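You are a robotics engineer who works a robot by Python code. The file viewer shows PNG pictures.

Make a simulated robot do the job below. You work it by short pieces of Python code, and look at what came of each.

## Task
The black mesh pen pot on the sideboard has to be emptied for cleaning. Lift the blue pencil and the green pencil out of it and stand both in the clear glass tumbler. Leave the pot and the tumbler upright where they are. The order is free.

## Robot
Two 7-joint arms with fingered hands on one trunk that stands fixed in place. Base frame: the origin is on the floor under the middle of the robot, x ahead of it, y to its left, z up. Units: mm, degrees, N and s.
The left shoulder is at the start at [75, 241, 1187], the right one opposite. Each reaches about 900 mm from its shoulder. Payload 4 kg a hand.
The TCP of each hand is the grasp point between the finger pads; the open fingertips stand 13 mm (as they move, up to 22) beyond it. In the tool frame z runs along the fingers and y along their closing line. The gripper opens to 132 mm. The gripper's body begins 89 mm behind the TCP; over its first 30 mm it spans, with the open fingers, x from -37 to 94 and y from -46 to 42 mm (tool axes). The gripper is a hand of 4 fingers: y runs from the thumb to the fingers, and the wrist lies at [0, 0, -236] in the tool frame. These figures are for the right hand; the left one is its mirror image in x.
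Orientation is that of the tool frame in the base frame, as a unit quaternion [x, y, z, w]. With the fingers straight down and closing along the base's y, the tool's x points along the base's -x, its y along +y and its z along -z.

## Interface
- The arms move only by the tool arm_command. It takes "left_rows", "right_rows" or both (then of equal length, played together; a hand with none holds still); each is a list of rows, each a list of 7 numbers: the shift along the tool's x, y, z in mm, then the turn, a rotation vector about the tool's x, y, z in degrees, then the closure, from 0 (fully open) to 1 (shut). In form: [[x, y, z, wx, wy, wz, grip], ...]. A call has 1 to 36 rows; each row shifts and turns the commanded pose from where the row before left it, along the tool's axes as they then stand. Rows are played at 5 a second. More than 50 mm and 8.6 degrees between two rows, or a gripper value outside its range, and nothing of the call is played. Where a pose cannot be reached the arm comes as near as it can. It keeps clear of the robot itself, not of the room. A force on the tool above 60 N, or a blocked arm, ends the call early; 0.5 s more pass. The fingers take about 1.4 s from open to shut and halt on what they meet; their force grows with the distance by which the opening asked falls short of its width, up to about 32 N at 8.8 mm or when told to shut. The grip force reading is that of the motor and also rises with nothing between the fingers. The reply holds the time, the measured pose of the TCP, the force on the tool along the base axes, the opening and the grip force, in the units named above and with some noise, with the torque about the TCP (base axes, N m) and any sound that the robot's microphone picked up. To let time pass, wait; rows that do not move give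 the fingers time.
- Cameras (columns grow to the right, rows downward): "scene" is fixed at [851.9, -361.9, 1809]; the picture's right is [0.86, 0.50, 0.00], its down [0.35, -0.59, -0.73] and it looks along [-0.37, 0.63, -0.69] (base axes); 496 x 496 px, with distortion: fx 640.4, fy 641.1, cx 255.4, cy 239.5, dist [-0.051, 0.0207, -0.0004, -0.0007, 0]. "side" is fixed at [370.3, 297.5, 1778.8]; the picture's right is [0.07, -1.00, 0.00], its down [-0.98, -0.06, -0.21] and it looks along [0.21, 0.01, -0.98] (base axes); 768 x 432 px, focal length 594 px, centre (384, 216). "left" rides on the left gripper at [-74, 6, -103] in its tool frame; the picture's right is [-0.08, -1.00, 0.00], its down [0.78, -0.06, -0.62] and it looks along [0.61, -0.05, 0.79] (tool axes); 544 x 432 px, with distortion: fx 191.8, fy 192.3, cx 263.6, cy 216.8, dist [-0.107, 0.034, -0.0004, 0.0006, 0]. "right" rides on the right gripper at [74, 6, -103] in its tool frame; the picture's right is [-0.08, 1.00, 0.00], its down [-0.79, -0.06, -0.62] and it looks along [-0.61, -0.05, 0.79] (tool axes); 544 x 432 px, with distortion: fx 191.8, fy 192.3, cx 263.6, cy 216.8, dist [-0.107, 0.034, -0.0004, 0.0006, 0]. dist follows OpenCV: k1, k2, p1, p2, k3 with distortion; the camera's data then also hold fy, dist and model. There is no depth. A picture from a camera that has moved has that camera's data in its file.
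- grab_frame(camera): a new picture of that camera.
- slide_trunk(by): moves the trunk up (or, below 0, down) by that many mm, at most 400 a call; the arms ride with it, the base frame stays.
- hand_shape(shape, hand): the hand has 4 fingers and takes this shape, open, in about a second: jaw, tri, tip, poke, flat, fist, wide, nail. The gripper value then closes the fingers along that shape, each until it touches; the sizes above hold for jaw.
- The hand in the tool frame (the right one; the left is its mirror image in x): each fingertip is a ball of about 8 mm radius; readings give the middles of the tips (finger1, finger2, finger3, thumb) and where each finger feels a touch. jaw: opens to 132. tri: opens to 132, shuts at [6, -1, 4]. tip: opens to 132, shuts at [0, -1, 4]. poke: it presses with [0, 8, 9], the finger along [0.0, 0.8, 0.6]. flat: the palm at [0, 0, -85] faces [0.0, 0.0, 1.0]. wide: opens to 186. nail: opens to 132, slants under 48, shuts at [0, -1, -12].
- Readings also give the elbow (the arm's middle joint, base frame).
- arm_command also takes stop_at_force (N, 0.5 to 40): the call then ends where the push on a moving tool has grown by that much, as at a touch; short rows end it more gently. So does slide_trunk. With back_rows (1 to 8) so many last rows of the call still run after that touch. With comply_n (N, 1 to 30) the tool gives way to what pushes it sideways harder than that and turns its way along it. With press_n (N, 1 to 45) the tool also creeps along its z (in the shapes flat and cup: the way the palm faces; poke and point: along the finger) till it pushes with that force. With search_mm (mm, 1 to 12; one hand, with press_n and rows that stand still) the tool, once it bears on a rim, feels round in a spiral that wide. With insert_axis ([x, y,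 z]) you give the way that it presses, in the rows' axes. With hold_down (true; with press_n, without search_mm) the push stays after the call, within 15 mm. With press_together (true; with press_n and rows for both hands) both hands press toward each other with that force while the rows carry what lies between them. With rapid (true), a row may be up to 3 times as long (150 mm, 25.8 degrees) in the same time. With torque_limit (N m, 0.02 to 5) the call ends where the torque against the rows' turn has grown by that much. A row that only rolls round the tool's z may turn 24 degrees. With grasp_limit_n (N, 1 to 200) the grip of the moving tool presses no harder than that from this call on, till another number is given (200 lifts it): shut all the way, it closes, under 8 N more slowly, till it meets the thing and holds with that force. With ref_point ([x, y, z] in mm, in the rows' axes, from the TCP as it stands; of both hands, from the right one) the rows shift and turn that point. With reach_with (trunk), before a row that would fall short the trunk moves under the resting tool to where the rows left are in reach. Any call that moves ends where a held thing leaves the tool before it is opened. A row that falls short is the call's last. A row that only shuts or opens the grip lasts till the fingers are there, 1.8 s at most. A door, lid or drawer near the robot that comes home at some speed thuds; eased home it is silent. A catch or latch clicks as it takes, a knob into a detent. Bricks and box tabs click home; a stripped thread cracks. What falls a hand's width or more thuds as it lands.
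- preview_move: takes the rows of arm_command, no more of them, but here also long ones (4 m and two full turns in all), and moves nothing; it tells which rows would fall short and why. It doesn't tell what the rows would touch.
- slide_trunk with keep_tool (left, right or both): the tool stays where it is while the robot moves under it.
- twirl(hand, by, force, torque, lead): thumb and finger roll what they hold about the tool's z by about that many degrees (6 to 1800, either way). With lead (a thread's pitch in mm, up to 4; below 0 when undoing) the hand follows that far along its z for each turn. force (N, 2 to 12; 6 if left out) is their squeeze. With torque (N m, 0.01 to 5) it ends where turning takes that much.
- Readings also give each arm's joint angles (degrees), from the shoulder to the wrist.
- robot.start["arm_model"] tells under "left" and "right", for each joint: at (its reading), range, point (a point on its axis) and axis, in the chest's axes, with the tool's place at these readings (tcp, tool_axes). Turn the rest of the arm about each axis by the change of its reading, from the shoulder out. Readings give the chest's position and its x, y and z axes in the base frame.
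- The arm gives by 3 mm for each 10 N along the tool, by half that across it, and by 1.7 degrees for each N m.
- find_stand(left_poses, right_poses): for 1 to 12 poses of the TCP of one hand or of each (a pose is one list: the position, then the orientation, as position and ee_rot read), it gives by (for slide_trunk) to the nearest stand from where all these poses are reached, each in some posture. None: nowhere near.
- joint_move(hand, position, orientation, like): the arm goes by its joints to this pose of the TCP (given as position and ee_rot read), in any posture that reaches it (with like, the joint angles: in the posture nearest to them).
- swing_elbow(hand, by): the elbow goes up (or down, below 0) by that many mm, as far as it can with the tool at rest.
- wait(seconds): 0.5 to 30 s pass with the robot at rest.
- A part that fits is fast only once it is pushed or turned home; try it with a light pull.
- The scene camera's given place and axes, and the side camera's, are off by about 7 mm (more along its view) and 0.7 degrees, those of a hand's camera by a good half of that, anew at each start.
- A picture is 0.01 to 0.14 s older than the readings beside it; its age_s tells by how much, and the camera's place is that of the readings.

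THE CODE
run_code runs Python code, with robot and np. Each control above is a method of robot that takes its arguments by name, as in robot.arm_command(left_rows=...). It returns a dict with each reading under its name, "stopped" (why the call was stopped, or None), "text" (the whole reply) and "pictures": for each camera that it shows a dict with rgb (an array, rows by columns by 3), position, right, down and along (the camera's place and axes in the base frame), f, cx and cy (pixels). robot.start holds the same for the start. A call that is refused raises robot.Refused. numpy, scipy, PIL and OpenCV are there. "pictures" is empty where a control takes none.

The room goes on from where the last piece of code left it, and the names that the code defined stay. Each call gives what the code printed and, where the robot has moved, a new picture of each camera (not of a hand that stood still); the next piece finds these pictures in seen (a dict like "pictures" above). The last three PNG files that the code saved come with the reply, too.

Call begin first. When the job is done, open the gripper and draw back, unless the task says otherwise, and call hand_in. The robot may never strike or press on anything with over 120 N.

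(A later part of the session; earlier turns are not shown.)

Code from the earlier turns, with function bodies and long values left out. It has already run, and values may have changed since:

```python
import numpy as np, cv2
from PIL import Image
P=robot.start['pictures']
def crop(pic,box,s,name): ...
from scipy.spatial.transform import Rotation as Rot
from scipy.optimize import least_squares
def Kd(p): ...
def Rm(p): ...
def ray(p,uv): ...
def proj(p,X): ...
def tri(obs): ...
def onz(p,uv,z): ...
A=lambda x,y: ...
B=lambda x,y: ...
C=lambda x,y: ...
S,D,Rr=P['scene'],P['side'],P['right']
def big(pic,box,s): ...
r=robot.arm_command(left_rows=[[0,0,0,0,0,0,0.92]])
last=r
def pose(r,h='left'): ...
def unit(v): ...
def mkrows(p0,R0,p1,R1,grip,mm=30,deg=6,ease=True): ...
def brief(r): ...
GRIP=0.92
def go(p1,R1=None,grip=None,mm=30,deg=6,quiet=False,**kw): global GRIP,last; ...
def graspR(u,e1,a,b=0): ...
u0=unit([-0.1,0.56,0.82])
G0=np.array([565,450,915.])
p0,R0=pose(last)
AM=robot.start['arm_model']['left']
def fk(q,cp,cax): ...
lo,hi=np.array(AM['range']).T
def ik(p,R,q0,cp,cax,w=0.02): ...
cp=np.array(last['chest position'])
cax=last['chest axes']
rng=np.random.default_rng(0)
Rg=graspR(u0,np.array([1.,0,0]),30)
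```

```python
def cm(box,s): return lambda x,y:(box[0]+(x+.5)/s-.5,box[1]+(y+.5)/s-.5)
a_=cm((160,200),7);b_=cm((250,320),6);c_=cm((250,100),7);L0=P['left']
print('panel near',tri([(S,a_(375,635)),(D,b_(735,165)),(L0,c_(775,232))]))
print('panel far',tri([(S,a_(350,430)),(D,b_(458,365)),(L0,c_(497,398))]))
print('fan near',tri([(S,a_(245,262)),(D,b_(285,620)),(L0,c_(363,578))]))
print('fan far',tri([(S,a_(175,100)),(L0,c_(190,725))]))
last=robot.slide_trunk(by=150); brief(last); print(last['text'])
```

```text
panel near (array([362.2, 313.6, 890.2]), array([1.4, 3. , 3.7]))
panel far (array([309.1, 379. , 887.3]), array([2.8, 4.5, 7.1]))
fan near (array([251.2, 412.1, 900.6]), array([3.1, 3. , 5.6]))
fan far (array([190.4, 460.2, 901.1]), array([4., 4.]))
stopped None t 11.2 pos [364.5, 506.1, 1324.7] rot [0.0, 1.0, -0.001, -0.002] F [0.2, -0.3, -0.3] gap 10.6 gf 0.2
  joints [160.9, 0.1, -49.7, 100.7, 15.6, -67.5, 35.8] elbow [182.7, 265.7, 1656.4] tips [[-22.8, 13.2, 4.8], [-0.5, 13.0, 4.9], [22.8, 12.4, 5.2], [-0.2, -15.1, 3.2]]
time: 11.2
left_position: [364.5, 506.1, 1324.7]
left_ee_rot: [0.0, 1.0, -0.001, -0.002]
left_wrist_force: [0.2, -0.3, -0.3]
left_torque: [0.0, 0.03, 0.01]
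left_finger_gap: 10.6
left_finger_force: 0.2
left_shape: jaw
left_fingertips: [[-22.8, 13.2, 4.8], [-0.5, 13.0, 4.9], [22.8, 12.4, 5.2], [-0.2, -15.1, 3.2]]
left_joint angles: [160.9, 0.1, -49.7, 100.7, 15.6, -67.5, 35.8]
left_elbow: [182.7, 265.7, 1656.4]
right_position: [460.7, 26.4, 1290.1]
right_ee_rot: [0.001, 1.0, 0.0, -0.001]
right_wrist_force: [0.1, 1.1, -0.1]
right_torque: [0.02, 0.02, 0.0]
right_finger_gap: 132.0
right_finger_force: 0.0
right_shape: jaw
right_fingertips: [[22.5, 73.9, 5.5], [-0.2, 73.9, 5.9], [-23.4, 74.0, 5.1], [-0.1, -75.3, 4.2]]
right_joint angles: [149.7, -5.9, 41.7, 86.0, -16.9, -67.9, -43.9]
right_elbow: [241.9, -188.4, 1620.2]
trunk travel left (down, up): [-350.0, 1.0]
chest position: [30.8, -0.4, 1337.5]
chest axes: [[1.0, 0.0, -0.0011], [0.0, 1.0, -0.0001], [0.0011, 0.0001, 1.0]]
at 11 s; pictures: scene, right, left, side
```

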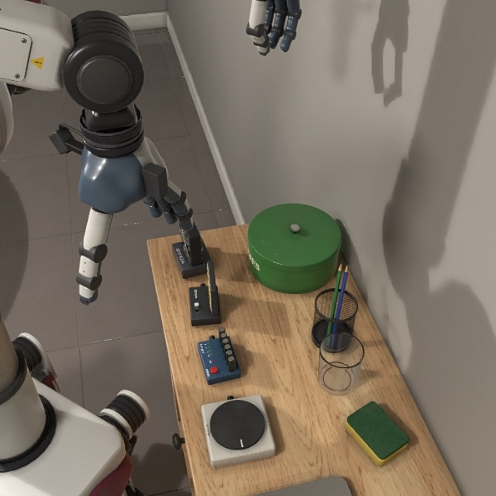

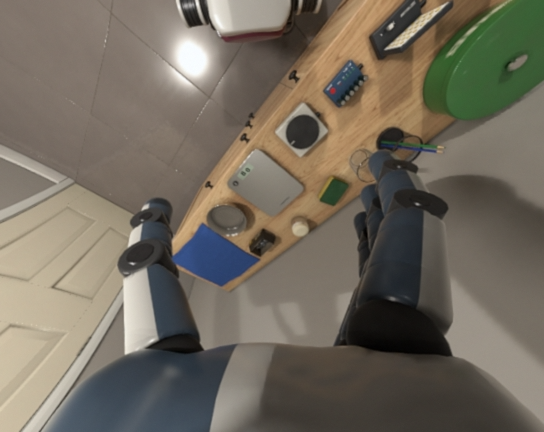

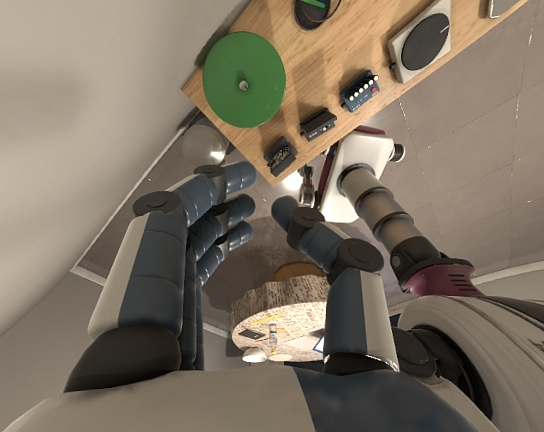

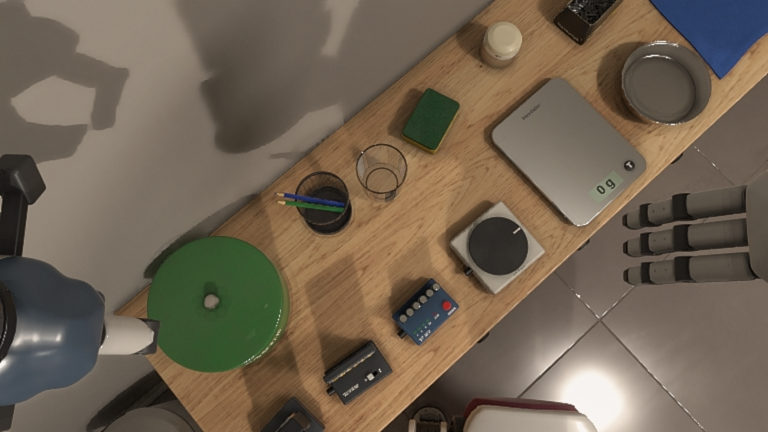

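```python
last=robot.arm_command(right_rows=[[8,-30,0,0,0,0,0]]*6)
print(last['stopped'],last['right_position'],last['right_elbow'])
cp=np.array(last['chest position']);cax=last['chest axes']
p0,R0=pose(last)
Rg=graspR(u0,np.array([1.,0,0]),35)
W1=np.array([430,420,1130.]);R1=Rot.from_quat([0,1,0,0])*Rot.from_euler('y',-25,degrees=True)
print(R1.as_matrix().T*100)
W2=np.array([520,420,1020.])
rows=mkrows(p0,R0,W1,R1,0.8,50,8)+mkrows(W1,R1,W2,Rg,0.8,50,8)+mkrows(W2,Rg,G0,Rg,0.8,50,8)
print(len(rows),robot.preview_move(left_rows=rows)['text'])
for Wp,Rp in [(W1,R1),(W2,Rg),(G0,Rg)]:
    for q0 in ([60,55,65,98,-25,80,78],last['left_joint angles']):
        q,e=ik(Wp,Rp,np.array(q0,float),cp,cax);print(q,e,fk(q,cp,cax)[2][[3,5]].ravel())
```

```text
None [413.9, -152.8, 1292.3] [175.7, -325.5, 1646.9]
[[-90.6   0.  -42.3]
 [  0.  100.    0. ]
 [ 42.3   0.  -90.6]]
18 every row is in reach
left fingertips at the last pose, as now bent (base frame): [[562.0, 475.0, 928.0], [564.0, 462.0, 909.0], [566.0, 449.0, 890.0], [578.0, 443.0, 924.0]]
[ 87.8  93.8  93.5 130.5  75.4  71.  -50.8] 0.035449536650934775 [  58.   585.  1339.2  330.1  419.9 1344.3]
[162.   25.3 -24.9 130.5  17.9  -0.9  37.2] 0.01806012192604872 [ 171.   398.5 1619.1  330.1  420.  1344.3]
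[ 66.6  63.4  66.8 120.3 -16.9  92.1  64. ] 0.004404367877097575 [ 209.3  535.  1255.8  327.3  297.1 1080.4]
[104.6   9.8  -3.8 120.3  21.   89.5 128.8] 0.03231005081983469 [ 384.9  300.9 1393.5  327.3  297.1 1080.5]
[ 59.   53.   65.6  94.7 -19.4  80.8  75.6] 0.0010839680582820745 [ 239.7  498.  1208.9  372.3  327.1  975.5]
[ 87.3   7.7  -6.6  94.7  22.6  79.2 131.5] 0.02809129104689085 [ 388.1  290.  1291.2  372.3  327.1  975.5]
at 13 s; pictures: scene, right, side
```

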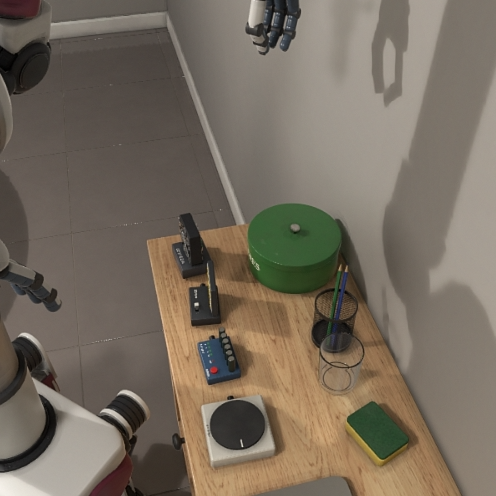

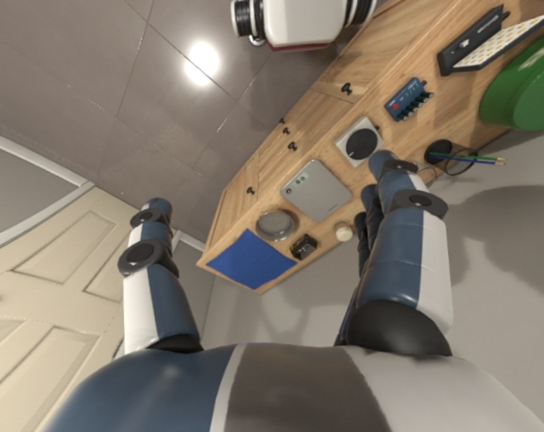

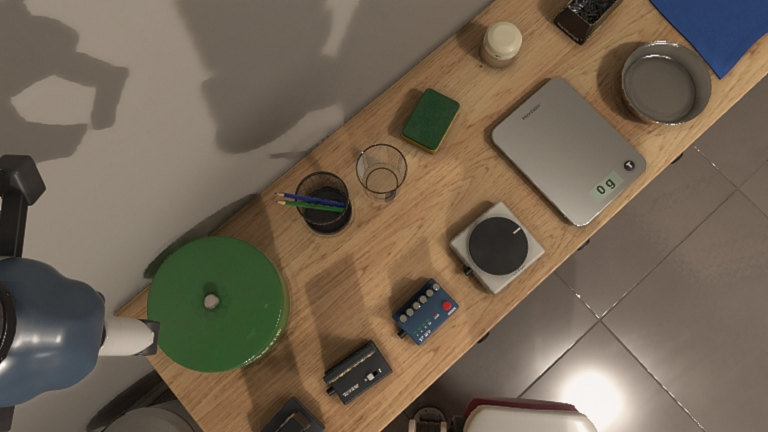

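```python
views=[]
def snap(cams=('left',)):
    out={}
    for c in cams: out[c]=robot.grab_frame(camera=c)['pictures'][c]
    out['pose']=pose(last);out['tips']=np.array(last['left_fingertips'])
    views.append(out);return out
go(W1,R1,grip=0.78)
v=snap()
```

```text
stopped None t 14.9 pos [431.8, 420.2, 1128.8] rot [0.001, 0.976, 0.0, 0.217] F [-0.1, -0.7, -0.6] gap 28.3 gf 0.0
  joints [161.4, 25.5, -24.6, 130.4, 40.2, -0.4, 15.0] elbow [175.6, 400.0, 1617.5] tips [[-23.6, 23.0, 5.1], [1.0, 22.4, 5.3], [23.2, 22.4, 4.5], [-0.3, -24.4, 3.6]]
at 15 s; pictures: scene, left, side
```

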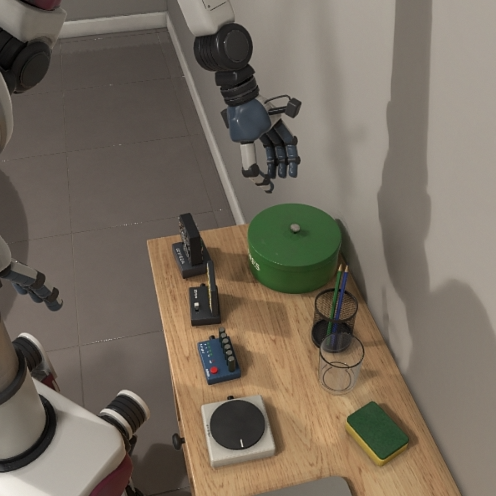

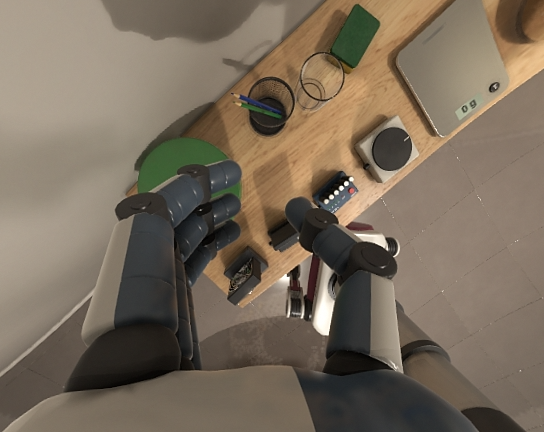

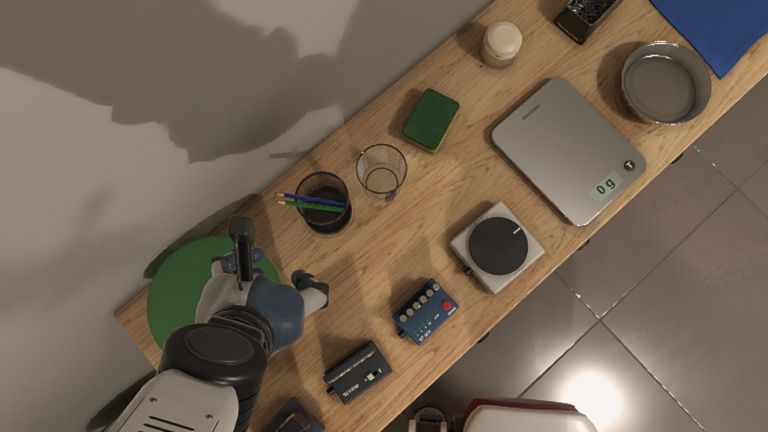

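```python
def prev(*wps,grip=None):
    p,R=pose(last);rows=[]
    for p1,R1 in wps:
        rows+=mkrows(p,R,np.array(p1,float),R1,GRIP if grip is None else grip,50,8);p,R=np.array(p1,float),R1
    t=robot.preview_move(left_rows=rows)['text'];print(len(rows),t.split('\n')[0]);return t
def ypr(yaw,pitch,roll=0):
    # z horizontal heading yaw, pitched down by pitch; camera on top
    R=Rot.from_euler('z',yaw,degrees=True)*Rot.from_quat([0,1,0,0])*Rot.from_euler('y',-(90-pitch),degrees=True)
    return R*Rot.from_euler('z',roll,degrees=True)
V2=(np.array([510,400,1040.]),ypr(0,45))
t=prev(V2)
if 'every row' in t:
    go(*V2);v=snap()
```

```text
3 every row is in reach
stopped None t 16.3 pos [509.7, 400.4, 1042.7] rot [-0.002, 0.924, 0.004, 0.382] F [-0.5, 0.0, 0.2] gap 28.3 gf 0.0
  joints [138.7, 65.4, 4.1, 125.6, 13.2, 35.2, 13.9] elbow [169.2, 551.5, 1427.6] tips [[-23.6, 23.0, 5.1], [1.0, 22.4, 5.3], [23.2, 22.4, 4.5], [-0.3, -24.4, 3.6]]
at 16 s; pictures: scene, left, side
```

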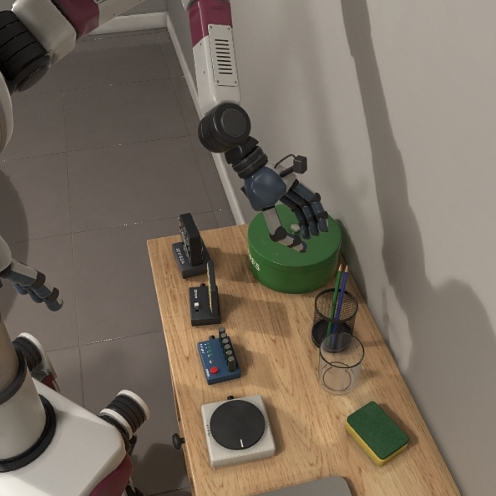

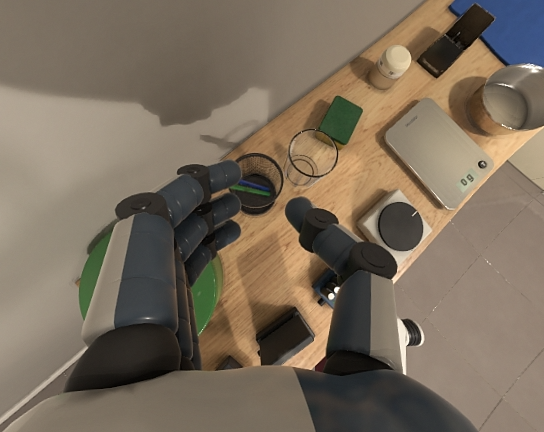

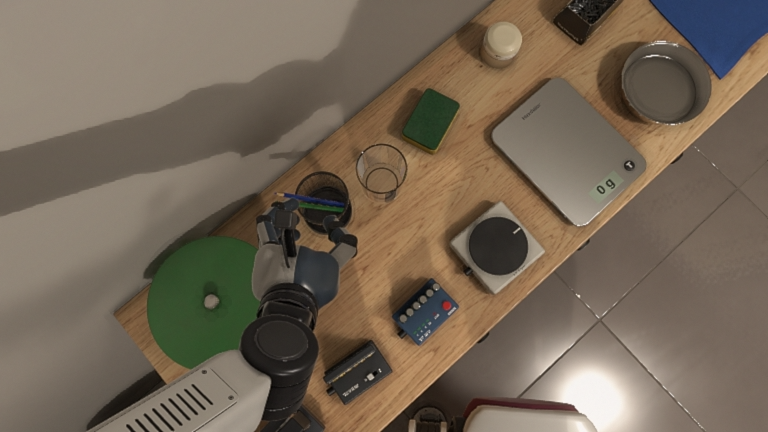

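```python
go(pose(last)[0],grip=0.45,quiet=True)
ims=[]
for V in [(np.array([485,490,985.]),ypr(-15,35)),(np.array([510,440,985.]),ypr(10,40)),(np.array([530,395,980.]),ypr(45,30))]:
    t=prev(V)
    if 'every row' in t:
        go(*V);robot.wait(seconds=0.5);last=robot.wait(seconds=0.5);v=snap(('left','scene','side'));ims.append(v['left'])
for im,n in zip(ims,'abc'): big(im,(0,0,544,432),2).save(n+'.png')
```

```text
3 every row is in reach
stopped None t 18.7 pos [485.1, 488.8, 983.4] rot [0.117, 0.878, -0.06, 0.46] F [-0.6, -0.1, 0.1] gap 72.6 gf 0.0
  joints [170.8, 86.0, -35.4, 106.1, -79.2, 9.7, 71.4] elbow [78.2, 584.1, 1341.3] tips [[-22.7, 44.5, 4.6], [-0.2, 44.0, 6.0], [23.2, 44.3, 5.2], [0.4, -45.3, 3.5]]
4 every row is in reach
stopped None t 21.3 pos [510.9, 440.3, 985.0] rot [-0.082, 0.903, 0.035, 0.419] F [-0.6, 0.1, 0.1] gap 72.4 gf 0.1
  joints [117.8, 69.0, 15.6, 119.7, -2.9, 44.4, 29.6] elbow [180.6, 562.1, 1374.4] tips [[-22.7, 44.5, 4.6], [-0.2, 44.0, 6.0], [23.2, 44.3, 5.2], [0.4, -45.3, 3.5]]
5 every row is in reach
stopped None t 24.2 pos [530.6, 394.9, 981.0] rot [-0.331, 0.798, 0.193, 0.464] F [1.3, 0.6, 0.4] gap 72.4 gf 0.0
  joints [93.1, 42.2, 39.2, 113.8, 22.4, 90.2, 54.2] elbow [319.6, 459.9, 1330.2] tips [[-22.7, 44.5, 4.6], [-0.2, 44.0, 6.0], [23.2, 44.3, 5.2], [0.4, -45.3, 3.5]]
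at 25 s; pictures: scene, left, side, a.png, b.png, c.png
```

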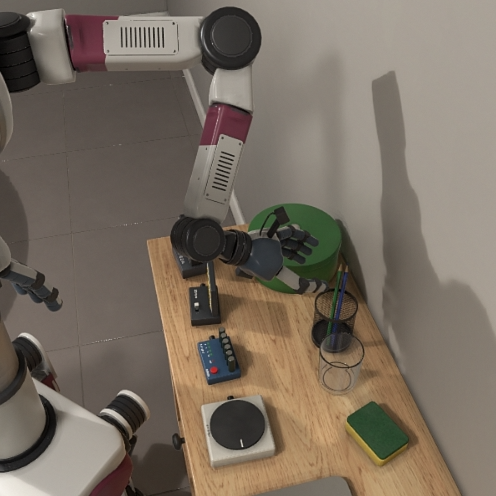

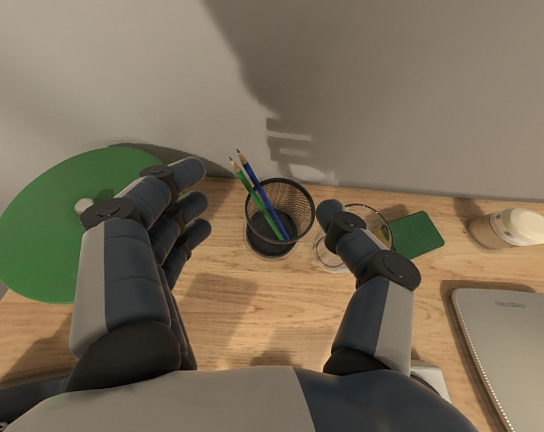

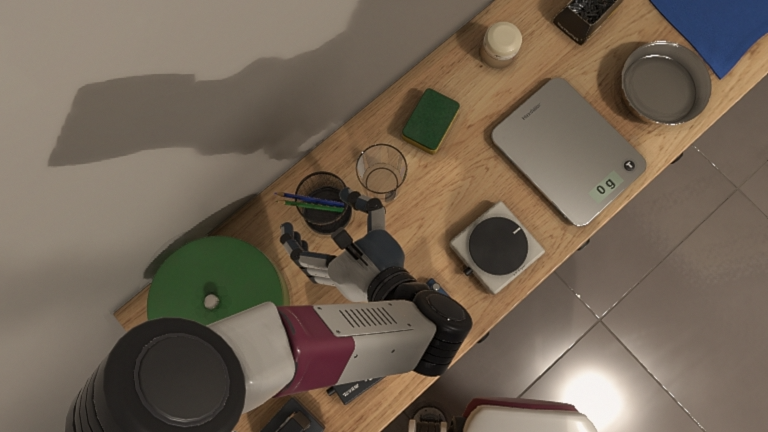

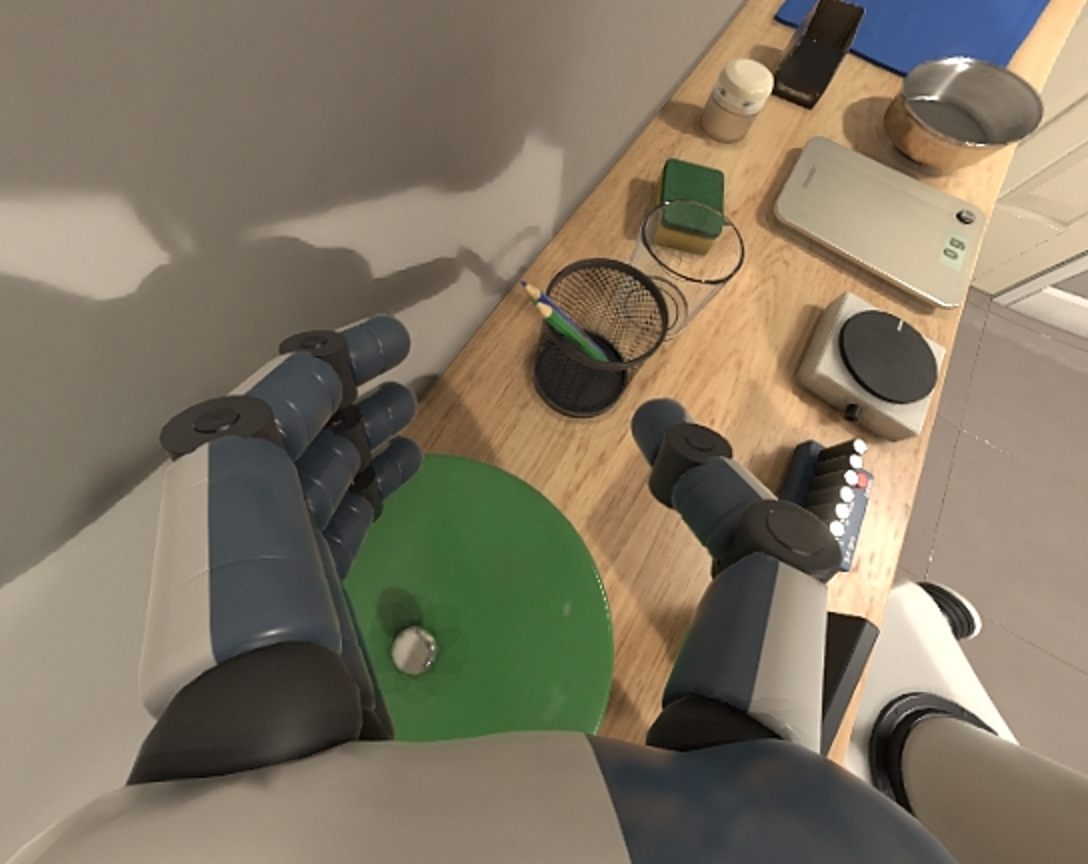

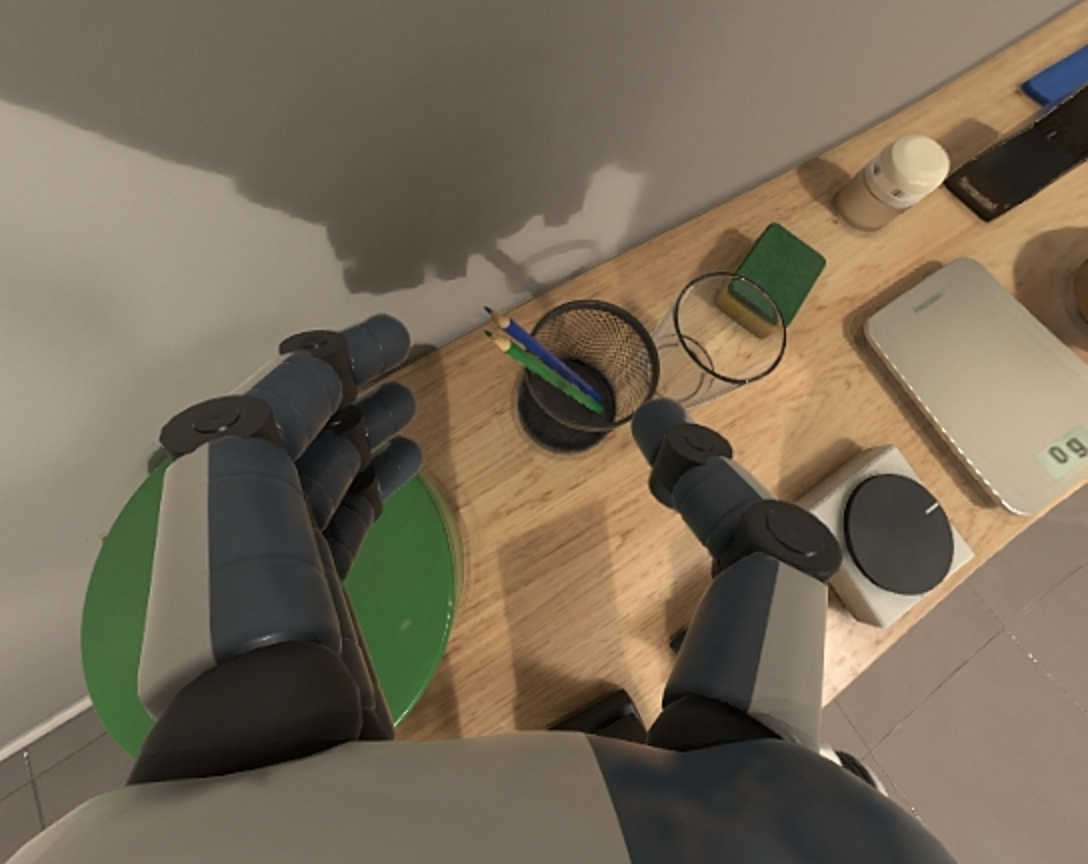

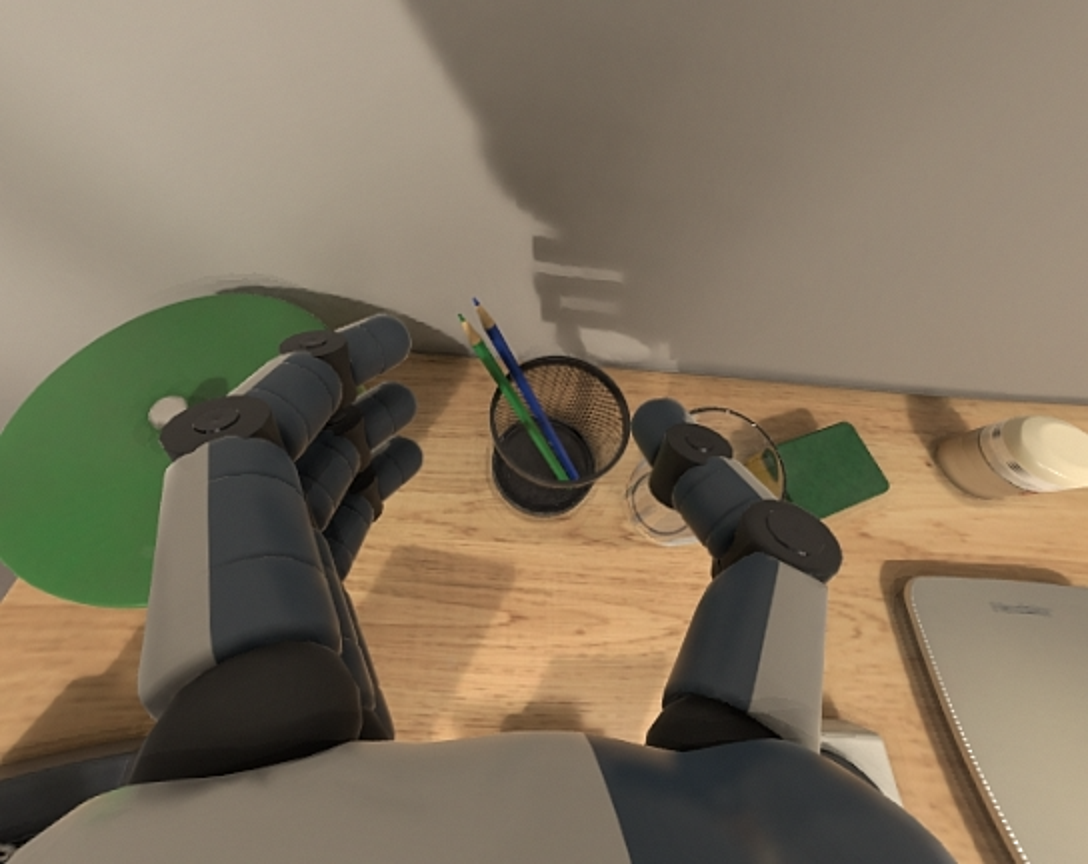

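```python
for i,n in zip((2,3,4),'abc'): big(views[i]['left'],(220,120,350,250),8).save(n+'.png')
for v in views:
    p,R=v['pose'];c=v['left'];print(R.inv().apply(c['position']-p),c['age_s'])
```

```text
[ -72.5    4.3 -104.2] 0.021
[ -73.5    4.2 -103.4] 0.048
[ -74.4    4.8 -104. ] 0.037
[ -72.8    4.6 -105.1] 0.039
[ -72.3    5.3 -105.3] 0.03
at 25 s; pictures: a.png, b.png, c.png
```

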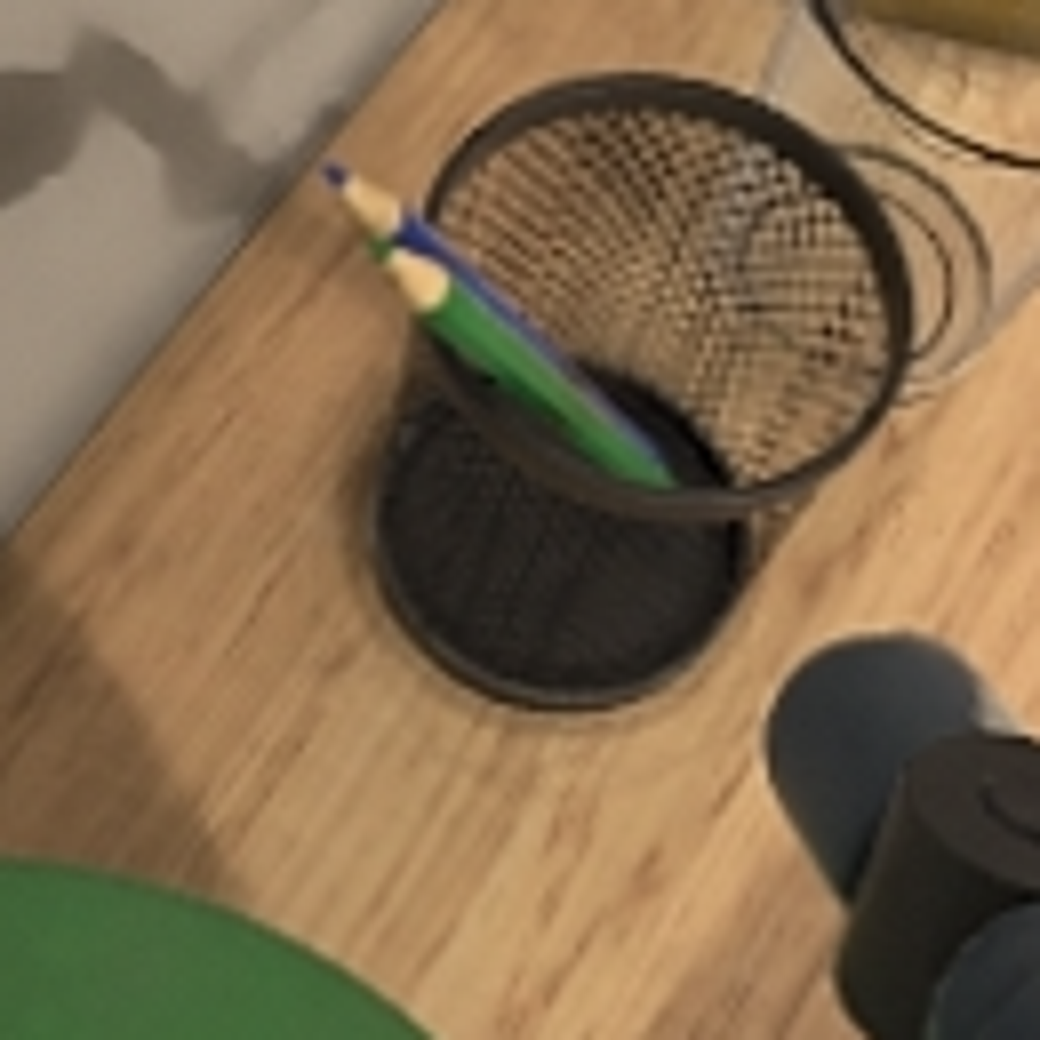

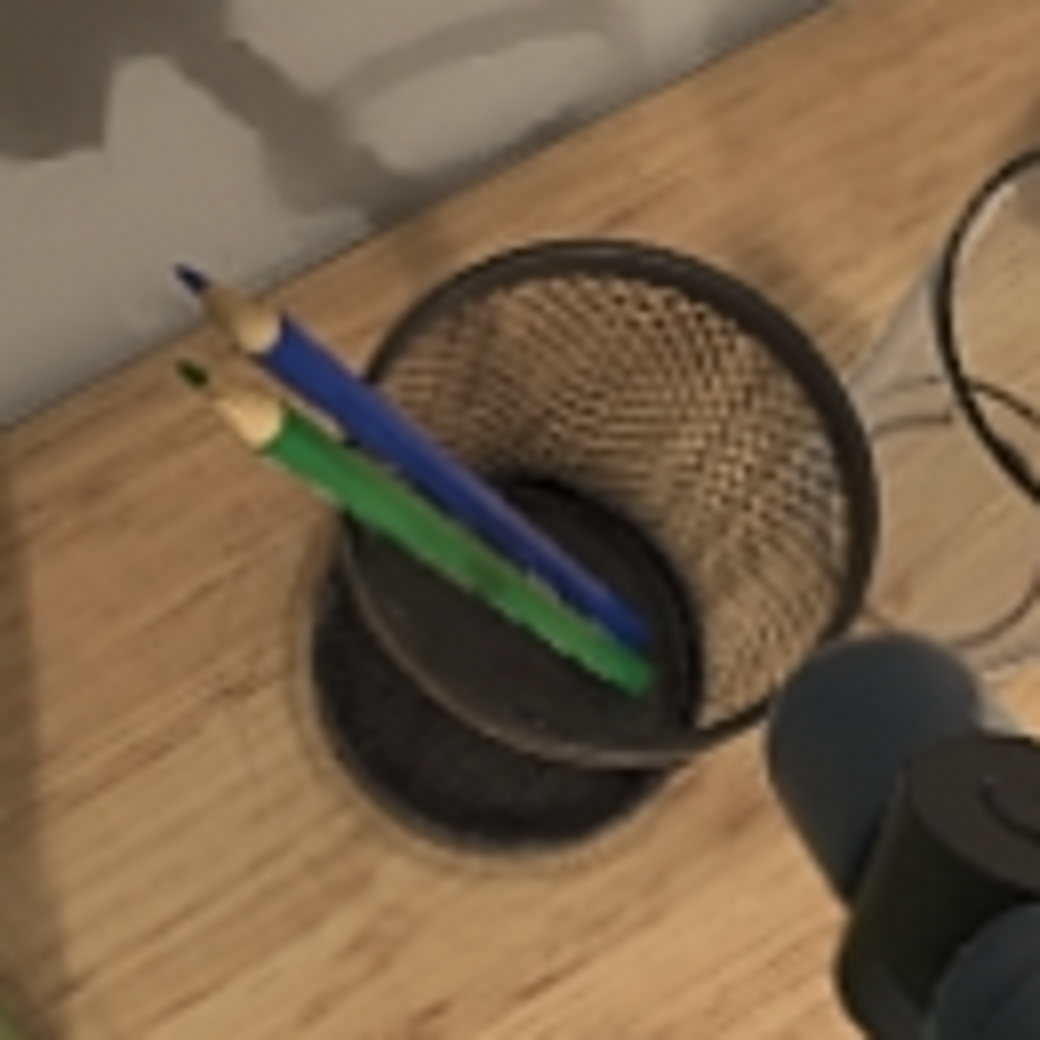

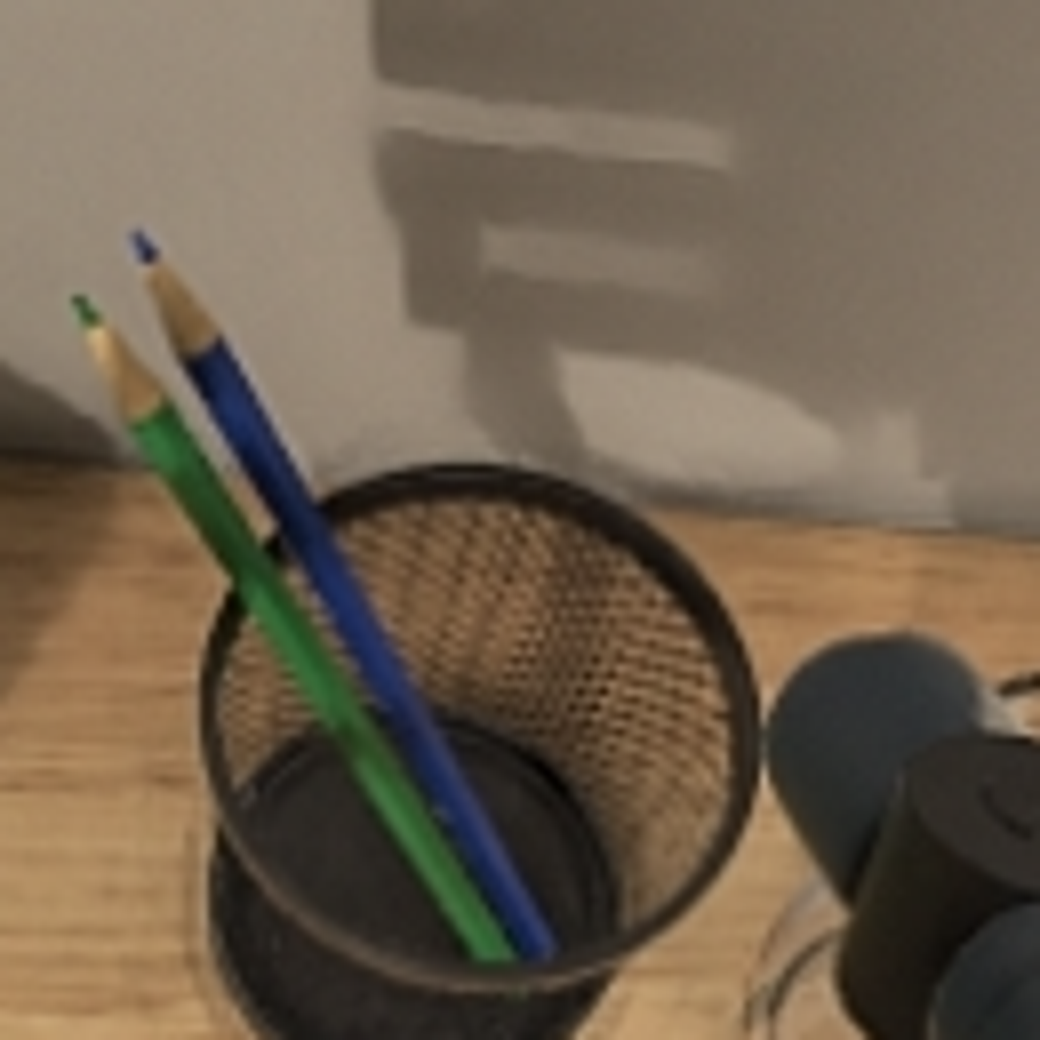

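```python
Z=cm((220,120),8)
LV=[v['left'] for v in views]
for lab,o in [('gtip',[(2,(372,238)),(3,(180,365)),(4,(76,296))]),('btip',[(2,(326,168)),(3,(178,267)),(4,(136,231))]),('gcone',[(2,(430,293)),(3,(267,425)),(4,(150,410))]),('bcone',[(2,(392,222)),(3,(267,337)),(4,(200,350))])]:
    print(lab,tri([(LV[i],Z(*uv)) for i,uv in o]))
for v in views[2:]:
    p,R=v['pose'];print(proj(v['left'],R.apply(v['tips'])+p).ravel())
print('thumb seen',Z(875,742))
# SIFT on table-plane-rectified images
def rect(pic,z=797,x0=250,x1=1000,y0=-150,y1=700,s=1.0):
    xs=np.arange(x0,x1,s);ys=np.arange(y0,y1,s)
    X,Y=np.meshgrid(xs,ys,indexing='ij');W=np.c_[X.ravel(),Y.ravel(),np.full(X.size,z)]
    c=(W-pic['position'])@Rm(pic).T
    uv=proj(pic,W);uv[(c[:,2]<=0)|(np.hypot(c[:,0],c[:,1])>2.4*c[:,2])]=-10
    m=uv.reshape(X.shape+(2,)).astype(np.float32)
    return cv2.remap(np.asarray(pic['rgb']).astype(np.uint8),m[...,0],m[...,1],cv2.INTER_CUBIC),m
SD=robot.grab_frame(camera='side')['pictures']['side']
allp=LV+[P['side'],P['scene']]
rs=[rect(p) for p in allp]
Image.fromarray(np.vstack([np.hstack([rs[i][0][::-1,::-1] for i in (0,2,3)]),np.hstack([rs[i][0][::-1,::-1] for i in (4,5,6)])])).resize((1700,1000)).save('a.png')
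```

```text
gtip (array([555. , 466.8, 946.1]), array([1.9, 0.9, 1.4]))
btip (array([567. , 470.1, 945.7]), array([1.5, 0.8, 1.2]))
gcone (array([557.4, 457.1, 929.7]), array([1.3, 0.7, 0.9]))
bcone (array([568.5, 459.8, 930.7]), array([1.5, 0.6, 1.2]))
[192.2 169.7 198.  199.3 201.4 225.8 326.1 210.2]
[192.5 166.6 198.3 196.5 201.6 223.3 326.4 207.6]
[193.4 165.4 199.2 195.4 202.4 222.3 327.4 206.6]
thumb seen (328.9375, 212.3125)
at 25 s; pictures: a.png
```

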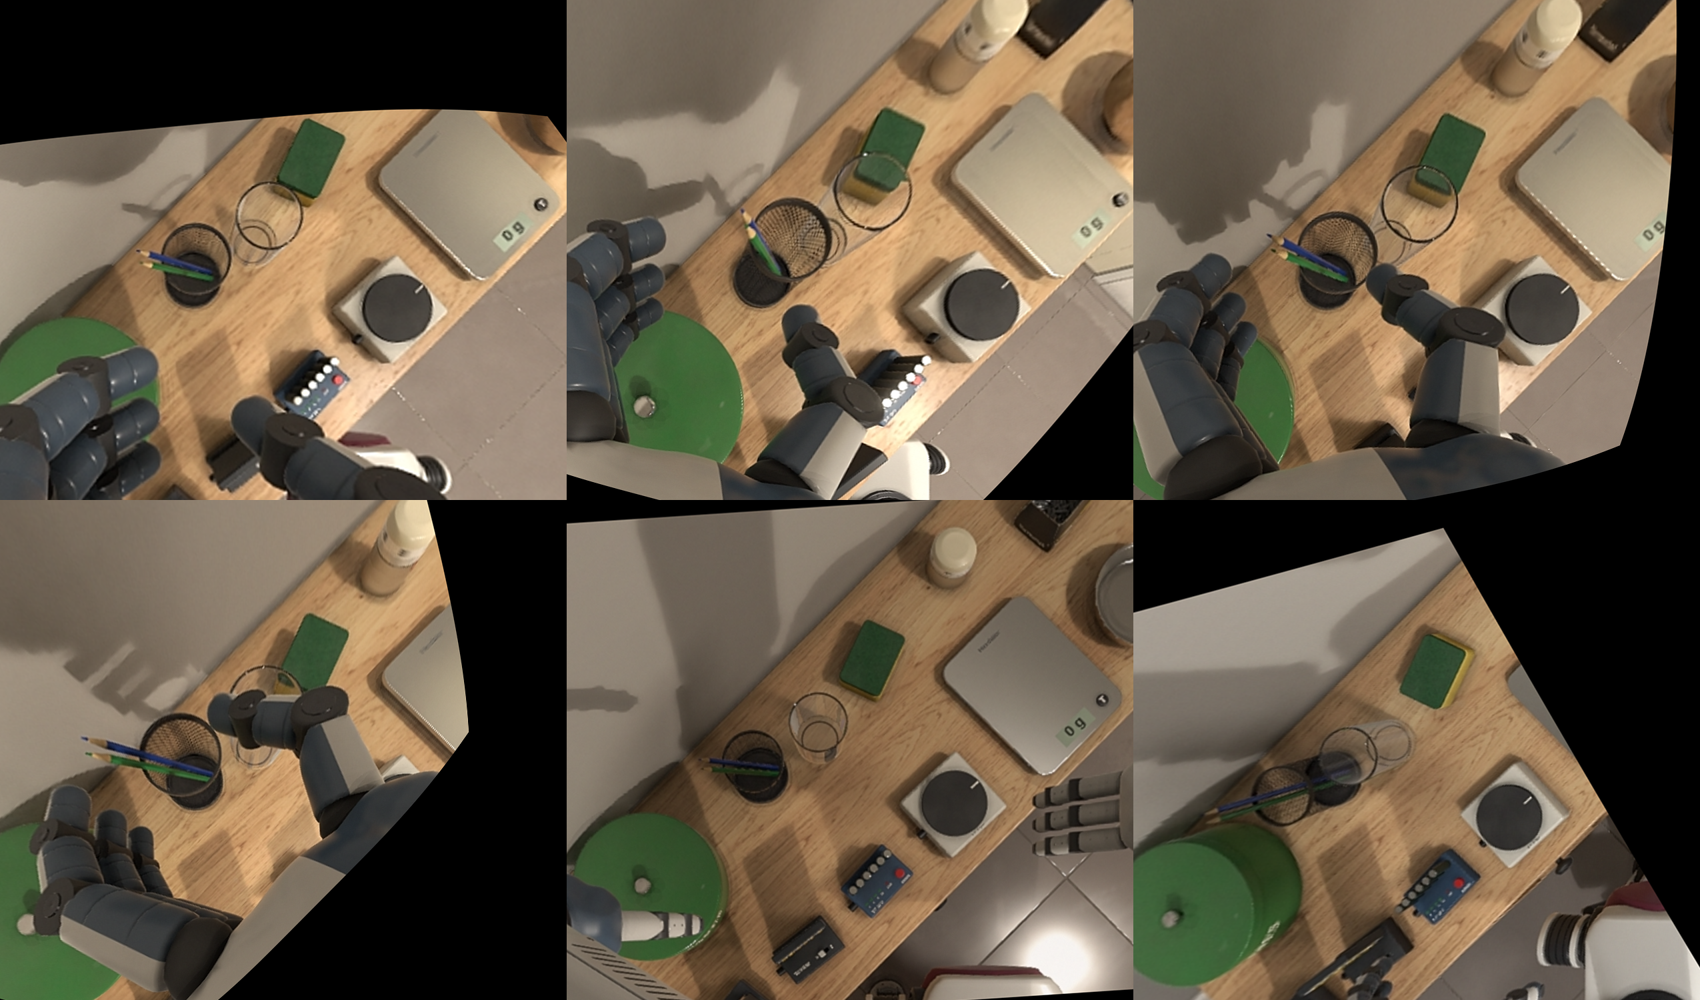

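```python
def woodmask(im):
    f=im.astype(float);r_,g_,b2=f[...,0],f[...,1],f[...,2]
    m=(r_>90)&(r_/(b2+1)>1.45)&(r_/(g_+1)>1.12)&(r_/(g_+1)<1.6)
    return cv2.erode(m.astype(np.uint8),np.ones((31,31),np.uint8))>0
def hp(im):
    g=np.log(cv2.cvtColor(im,cv2.COLOR_RGB2GRAY).astype(np.float32)+5)
    return cv2.GaussianBlur(g,(0,0),1.2)-cv2.GaussianBlur(g,(0,0),5)
H=[hp(r[0]) for r in rs];M=[woodmask(r[0]) for r in rs]
def samp(m,i,j): return cv2.getRectSubPix(m[...,0].copy(),(1,1),(j,i))[0,0],cv2.getRectSubPix(m[...,1].copy(),(1,1),(j,i))[0,0]
tracks=[];h=18;sr=14
for i in range(40,700,24):
  for j in range(40,800,24):
    refs=[k for k in (3,2,4,1,0) if M[k][i,j]]
    if not refs: continue
    k0=refs[0];T=H[k0][i-h:i+h+1,j-h:j+h+1];tr=[(k0,samp(rs[k0][1],i,j))]
    for k in range(7):
        if k==k0 or not M[k][i,j]: continue
        c=cv2.matchTemplate(H[k][i-h-sr:i+h+sr+1,j-h-sr:j+h+sr+1],T,cv2.TM_CCOEFF_NORMED)
        a,b=np.unravel_index(c.argmax(),c.shape)
        if c.max()>0.62 and 0<a<2*sr and 0<b<2*sr:
            da=.5*(c[a-1,b]-c[a+1,b])/(c[a-1,b]-2*c[a,b]+c[a+1,b]);db=.5*(c[a,b-1]-c[a,b+1])/(c[a,b-1]-2*c[a,b]+c[a,b+1])
            tr.append((k,samp(rs[k][1],i+a+da-sr,j+b+db-sr)))
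    if len(tr)>=3: tracks.append((np.array([250+i,-150+j],float),tr))
print(len(tracks),np.bincount([k for _,t in tracks for k,_ in t]))
pts={'gtip':[(2,Z(372,238)),(3,Z(180,365)),(4,Z(76,296)),(5,B(90,489))],
'btip':[(2,Z(326,168)),(3,Z(178,267)),(4,Z(136,231)),(5,B(84,440))],
'gcone':[(2,Z(430,293)),(3,Z(267,425)),(4,Z(150,410)),(5,B(153,495)),(6,A(300,185))],
'bcone':[(2,Z(392,222)),(3,Z(267,337)),(4,Z(200,350)),(5,B(145,448)),(6,A(338,192))]}
def adj(p,d):
    q=dict(p);Rc=Rm(p).T
    U,_,Vt=np.linalg.svd(Rc);Rc=U@Vt
    q['position']=np.array(p['position'])+Rc@d[:3]
    R2=Rc@Rot.from_rotvec(np.radians(d[3:6])).as_matrix()
    q['right'],q['down'],q['along']=R2.T;return q
# nominal camera in the tool frame (mean of the given data)
ct=np.mean([v['pose'][1].inv().apply(v['left']['position']-v['pose'][0]) for v in views],0)
cR=Rot.from_matrix([v['pose'][1].inv().as_matrix()@Rm(v['left']).T for v in views]).mean()
print(ct,cR.as_matrix().T*100,[np.degrees((cR.inv()*Rot.from_matrix(v['pose'][1].inv().as_matrix()@Rm(v['left']).T)).as_rotvec()) for v in views])
big(views[4]['left'],(160,145,350,255),6).save('a.png')
```

```text
127 [ 89  90  84 107  74  67  60]
[ -73.1    4.6 -104.4] [[ -7.8 -99.7  -0.1]
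 [ 78.5  -6.1 -61.7]
 [ 61.5  -4.9  78.7]] [array([ 0.1, -0.1, -0.1]), array([ 0. , -0. ,  0.1]), array([-0. ,  0.1,  0. ]), array([ 0., -0.,  0.]), array([-0.1,  0. , -0. ])]
at 25 s; pictures: a.png
```

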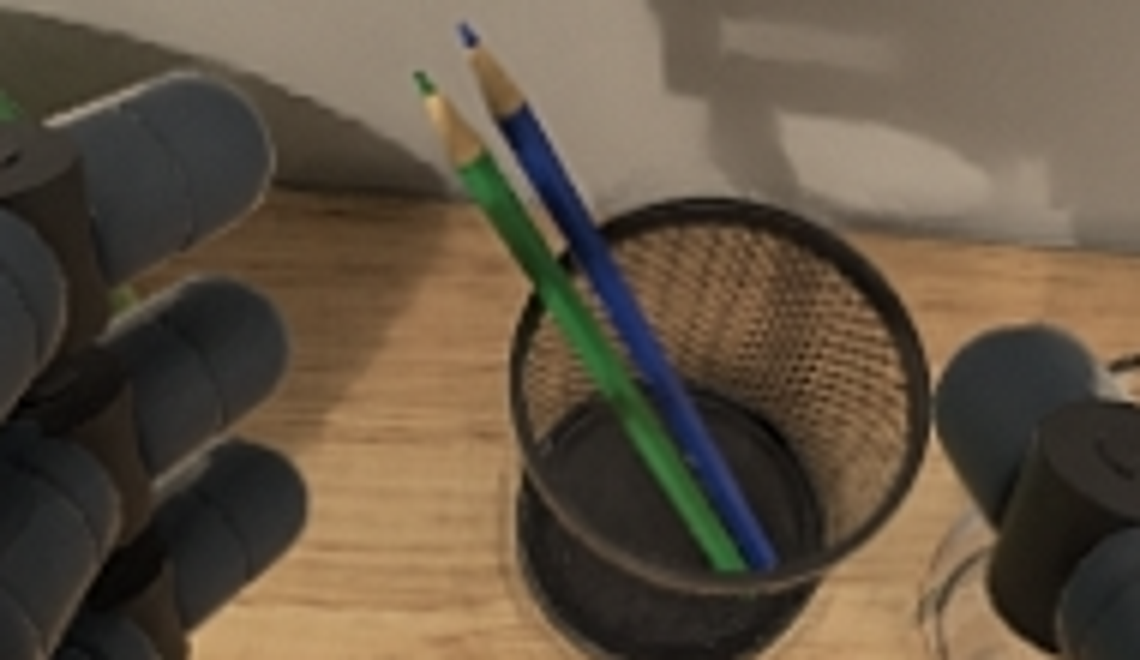

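```python
F_=cm((160,145),6)
tipuv=np.array([F_(195,150),F_(218,346),F_(245,502),F_(1018,406)])
tip3=np.array([[-23,44.3,5],[0,44.3,5.3],[23,44.3,5],[0,-45.3,3.5]])
nomcam=dict(LV[0]);nomcam['position']=ct;nomcam['right'],nomcam['down'],nomcam['along']=cR.as_matrix().T
def camat(tc,p,R):
    q=dict(tc);q['position']=p+R.apply(tc['position'])
    for k in('right','down','along'): q[k]=R.apply(tc[k])
    return q
def avgcam(a,b):
    q=dict(a)
    for k in('position','right','down','along'): q[k]=(np.array(a[k])+np.array(b[k]))/2
    return q
base=[avgcam(v['left'],camat(nomcam,*v['pose'])) for v in views]
names=list(pts)
obs=[(k,ti,uv) for ti,(_,t) in enumerate(tracks) for k,uv in t]+[(k,len(tracks)+ni,uv) for ni,n in enumerate(names) for k,uv in pts[n]]
ok=np.array([o[0] for o in obs]);oi=np.array([o[1] for o in obs]);ouv=np.array([o[2] for o in obs],float)
nT=len(tracks)
def unpack(x):
    dl,ds,dc=x[:6],x[6:12],x[12:18];dv=x[18:48].reshape(5,6);zt=x[48]
    X=np.r_[np.c_[x[49:49+2*nT].reshape(-1,2),np.full(nT,zt)],x[49+2*nT:].reshape(-1,3)]
    cams=[adj(adj(base[i],dl),dv[i]) for i in range(5)]+[adj(P['side'],ds),adj(P['scene'],dc)]
    return dl,ds,dc,dv,X,cams
def res(x):
    dl,ds,dc,dv,X,cams=unpack(x);e=np.zeros_like(ouv)
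    for k in range(7): e[ok==k]=proj(cams[k],X[oi[ok==k]])-ouv[ok==k]
    ft=proj(adj(nomcam,dl),tip3)-tipuv
    return np.r_[e.ravel()/0.4,ft.ravel()/0.7,dl/[3,3,3,.4,.4,.4],ds/[7,7,10,.7,.7,.7],dc/[7,7,10,.7,.7,.7],(dv/[.5,.5,.5,.1,.1,.1]).ravel()]
x0=np.r_[np.zeros(48),797,np.concatenate([t[0] for t in tracks]),np.concatenate([tri([(allp[k],uv) for k,uv in pts[n]])[0] for n in names])]
s=least_squares(res,x0,loss='soft_l1',max_nfev=40)
dl,ds,dc,dv,X,cams=unpack(s.x)
np.set_printoptions(precision=2,suppress=True)
print('dl',dl,'\nds',ds,'\ndc',dc,'\ndv',dv,'\ntable',s.x[48]);print(dict(zip(names,X[nT:])))
print('rms',np.sqrt(np.mean(s.fun[:2*len(obs)]**2))*.4,'tips',s.fun[2*len(obs):2*len(obs)+8]*.7,'pts',s.fun[2*len(obs)-36:2*len(obs)]*.4)
```

```text
dl [-1.11 -3.09  3.81 -0.12  0.23  0.11] 
ds [-2.64 -2.17 12.17 -0.53 -0.01  0.16] 
dc [-2.74  0.14  6.89  0.43  0.12 -0.47] 
dv [[ 0.02  0.58 -0.27  0.05  0.02 -0.06]
 [-0.18 -0.18  0.01 -0.07 -0.03 -0.06]
 [ 0.25  0.3   0.1  -0.06  0.06  0.03]
 [ 0.34 -0.11  0.19  0.01  0.05  0.03]
 [-0.02 -0.42  0.13  0.04 -0.05  0.11]] 
table 798.1032334580759
{'gtip': array([555.9 , 466.97, 947.53]), 'btip': array([567.61, 470.17, 947.16]), 'gcone': array([558.3 , 457.39, 931.78]), 'bcone': array([569.34, 460.04, 932.35])}
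rms 0.6926525589341925 tips [-1.05  0.38  0.23 -0.22 -0.1   0.07  0.05 -0.43] pts [ 0.05  0.39 -0.03 -0.05 -0.1  -0.26  0.75 -0.26 -0.15 -0.05  0.05  0.16
 -0.15 -0.09  0.38 -0.17  0.07 -0.38 -0.06 -0.07 -0.06  0.3  -1.02  0.
 -0.24  0.28 -0.05 -0.2  -0.04  0.    0.28  0.04 -0.84  0.22 -0.68  0.18]
at 25 s; pictures: none, as the robot has not moved
```

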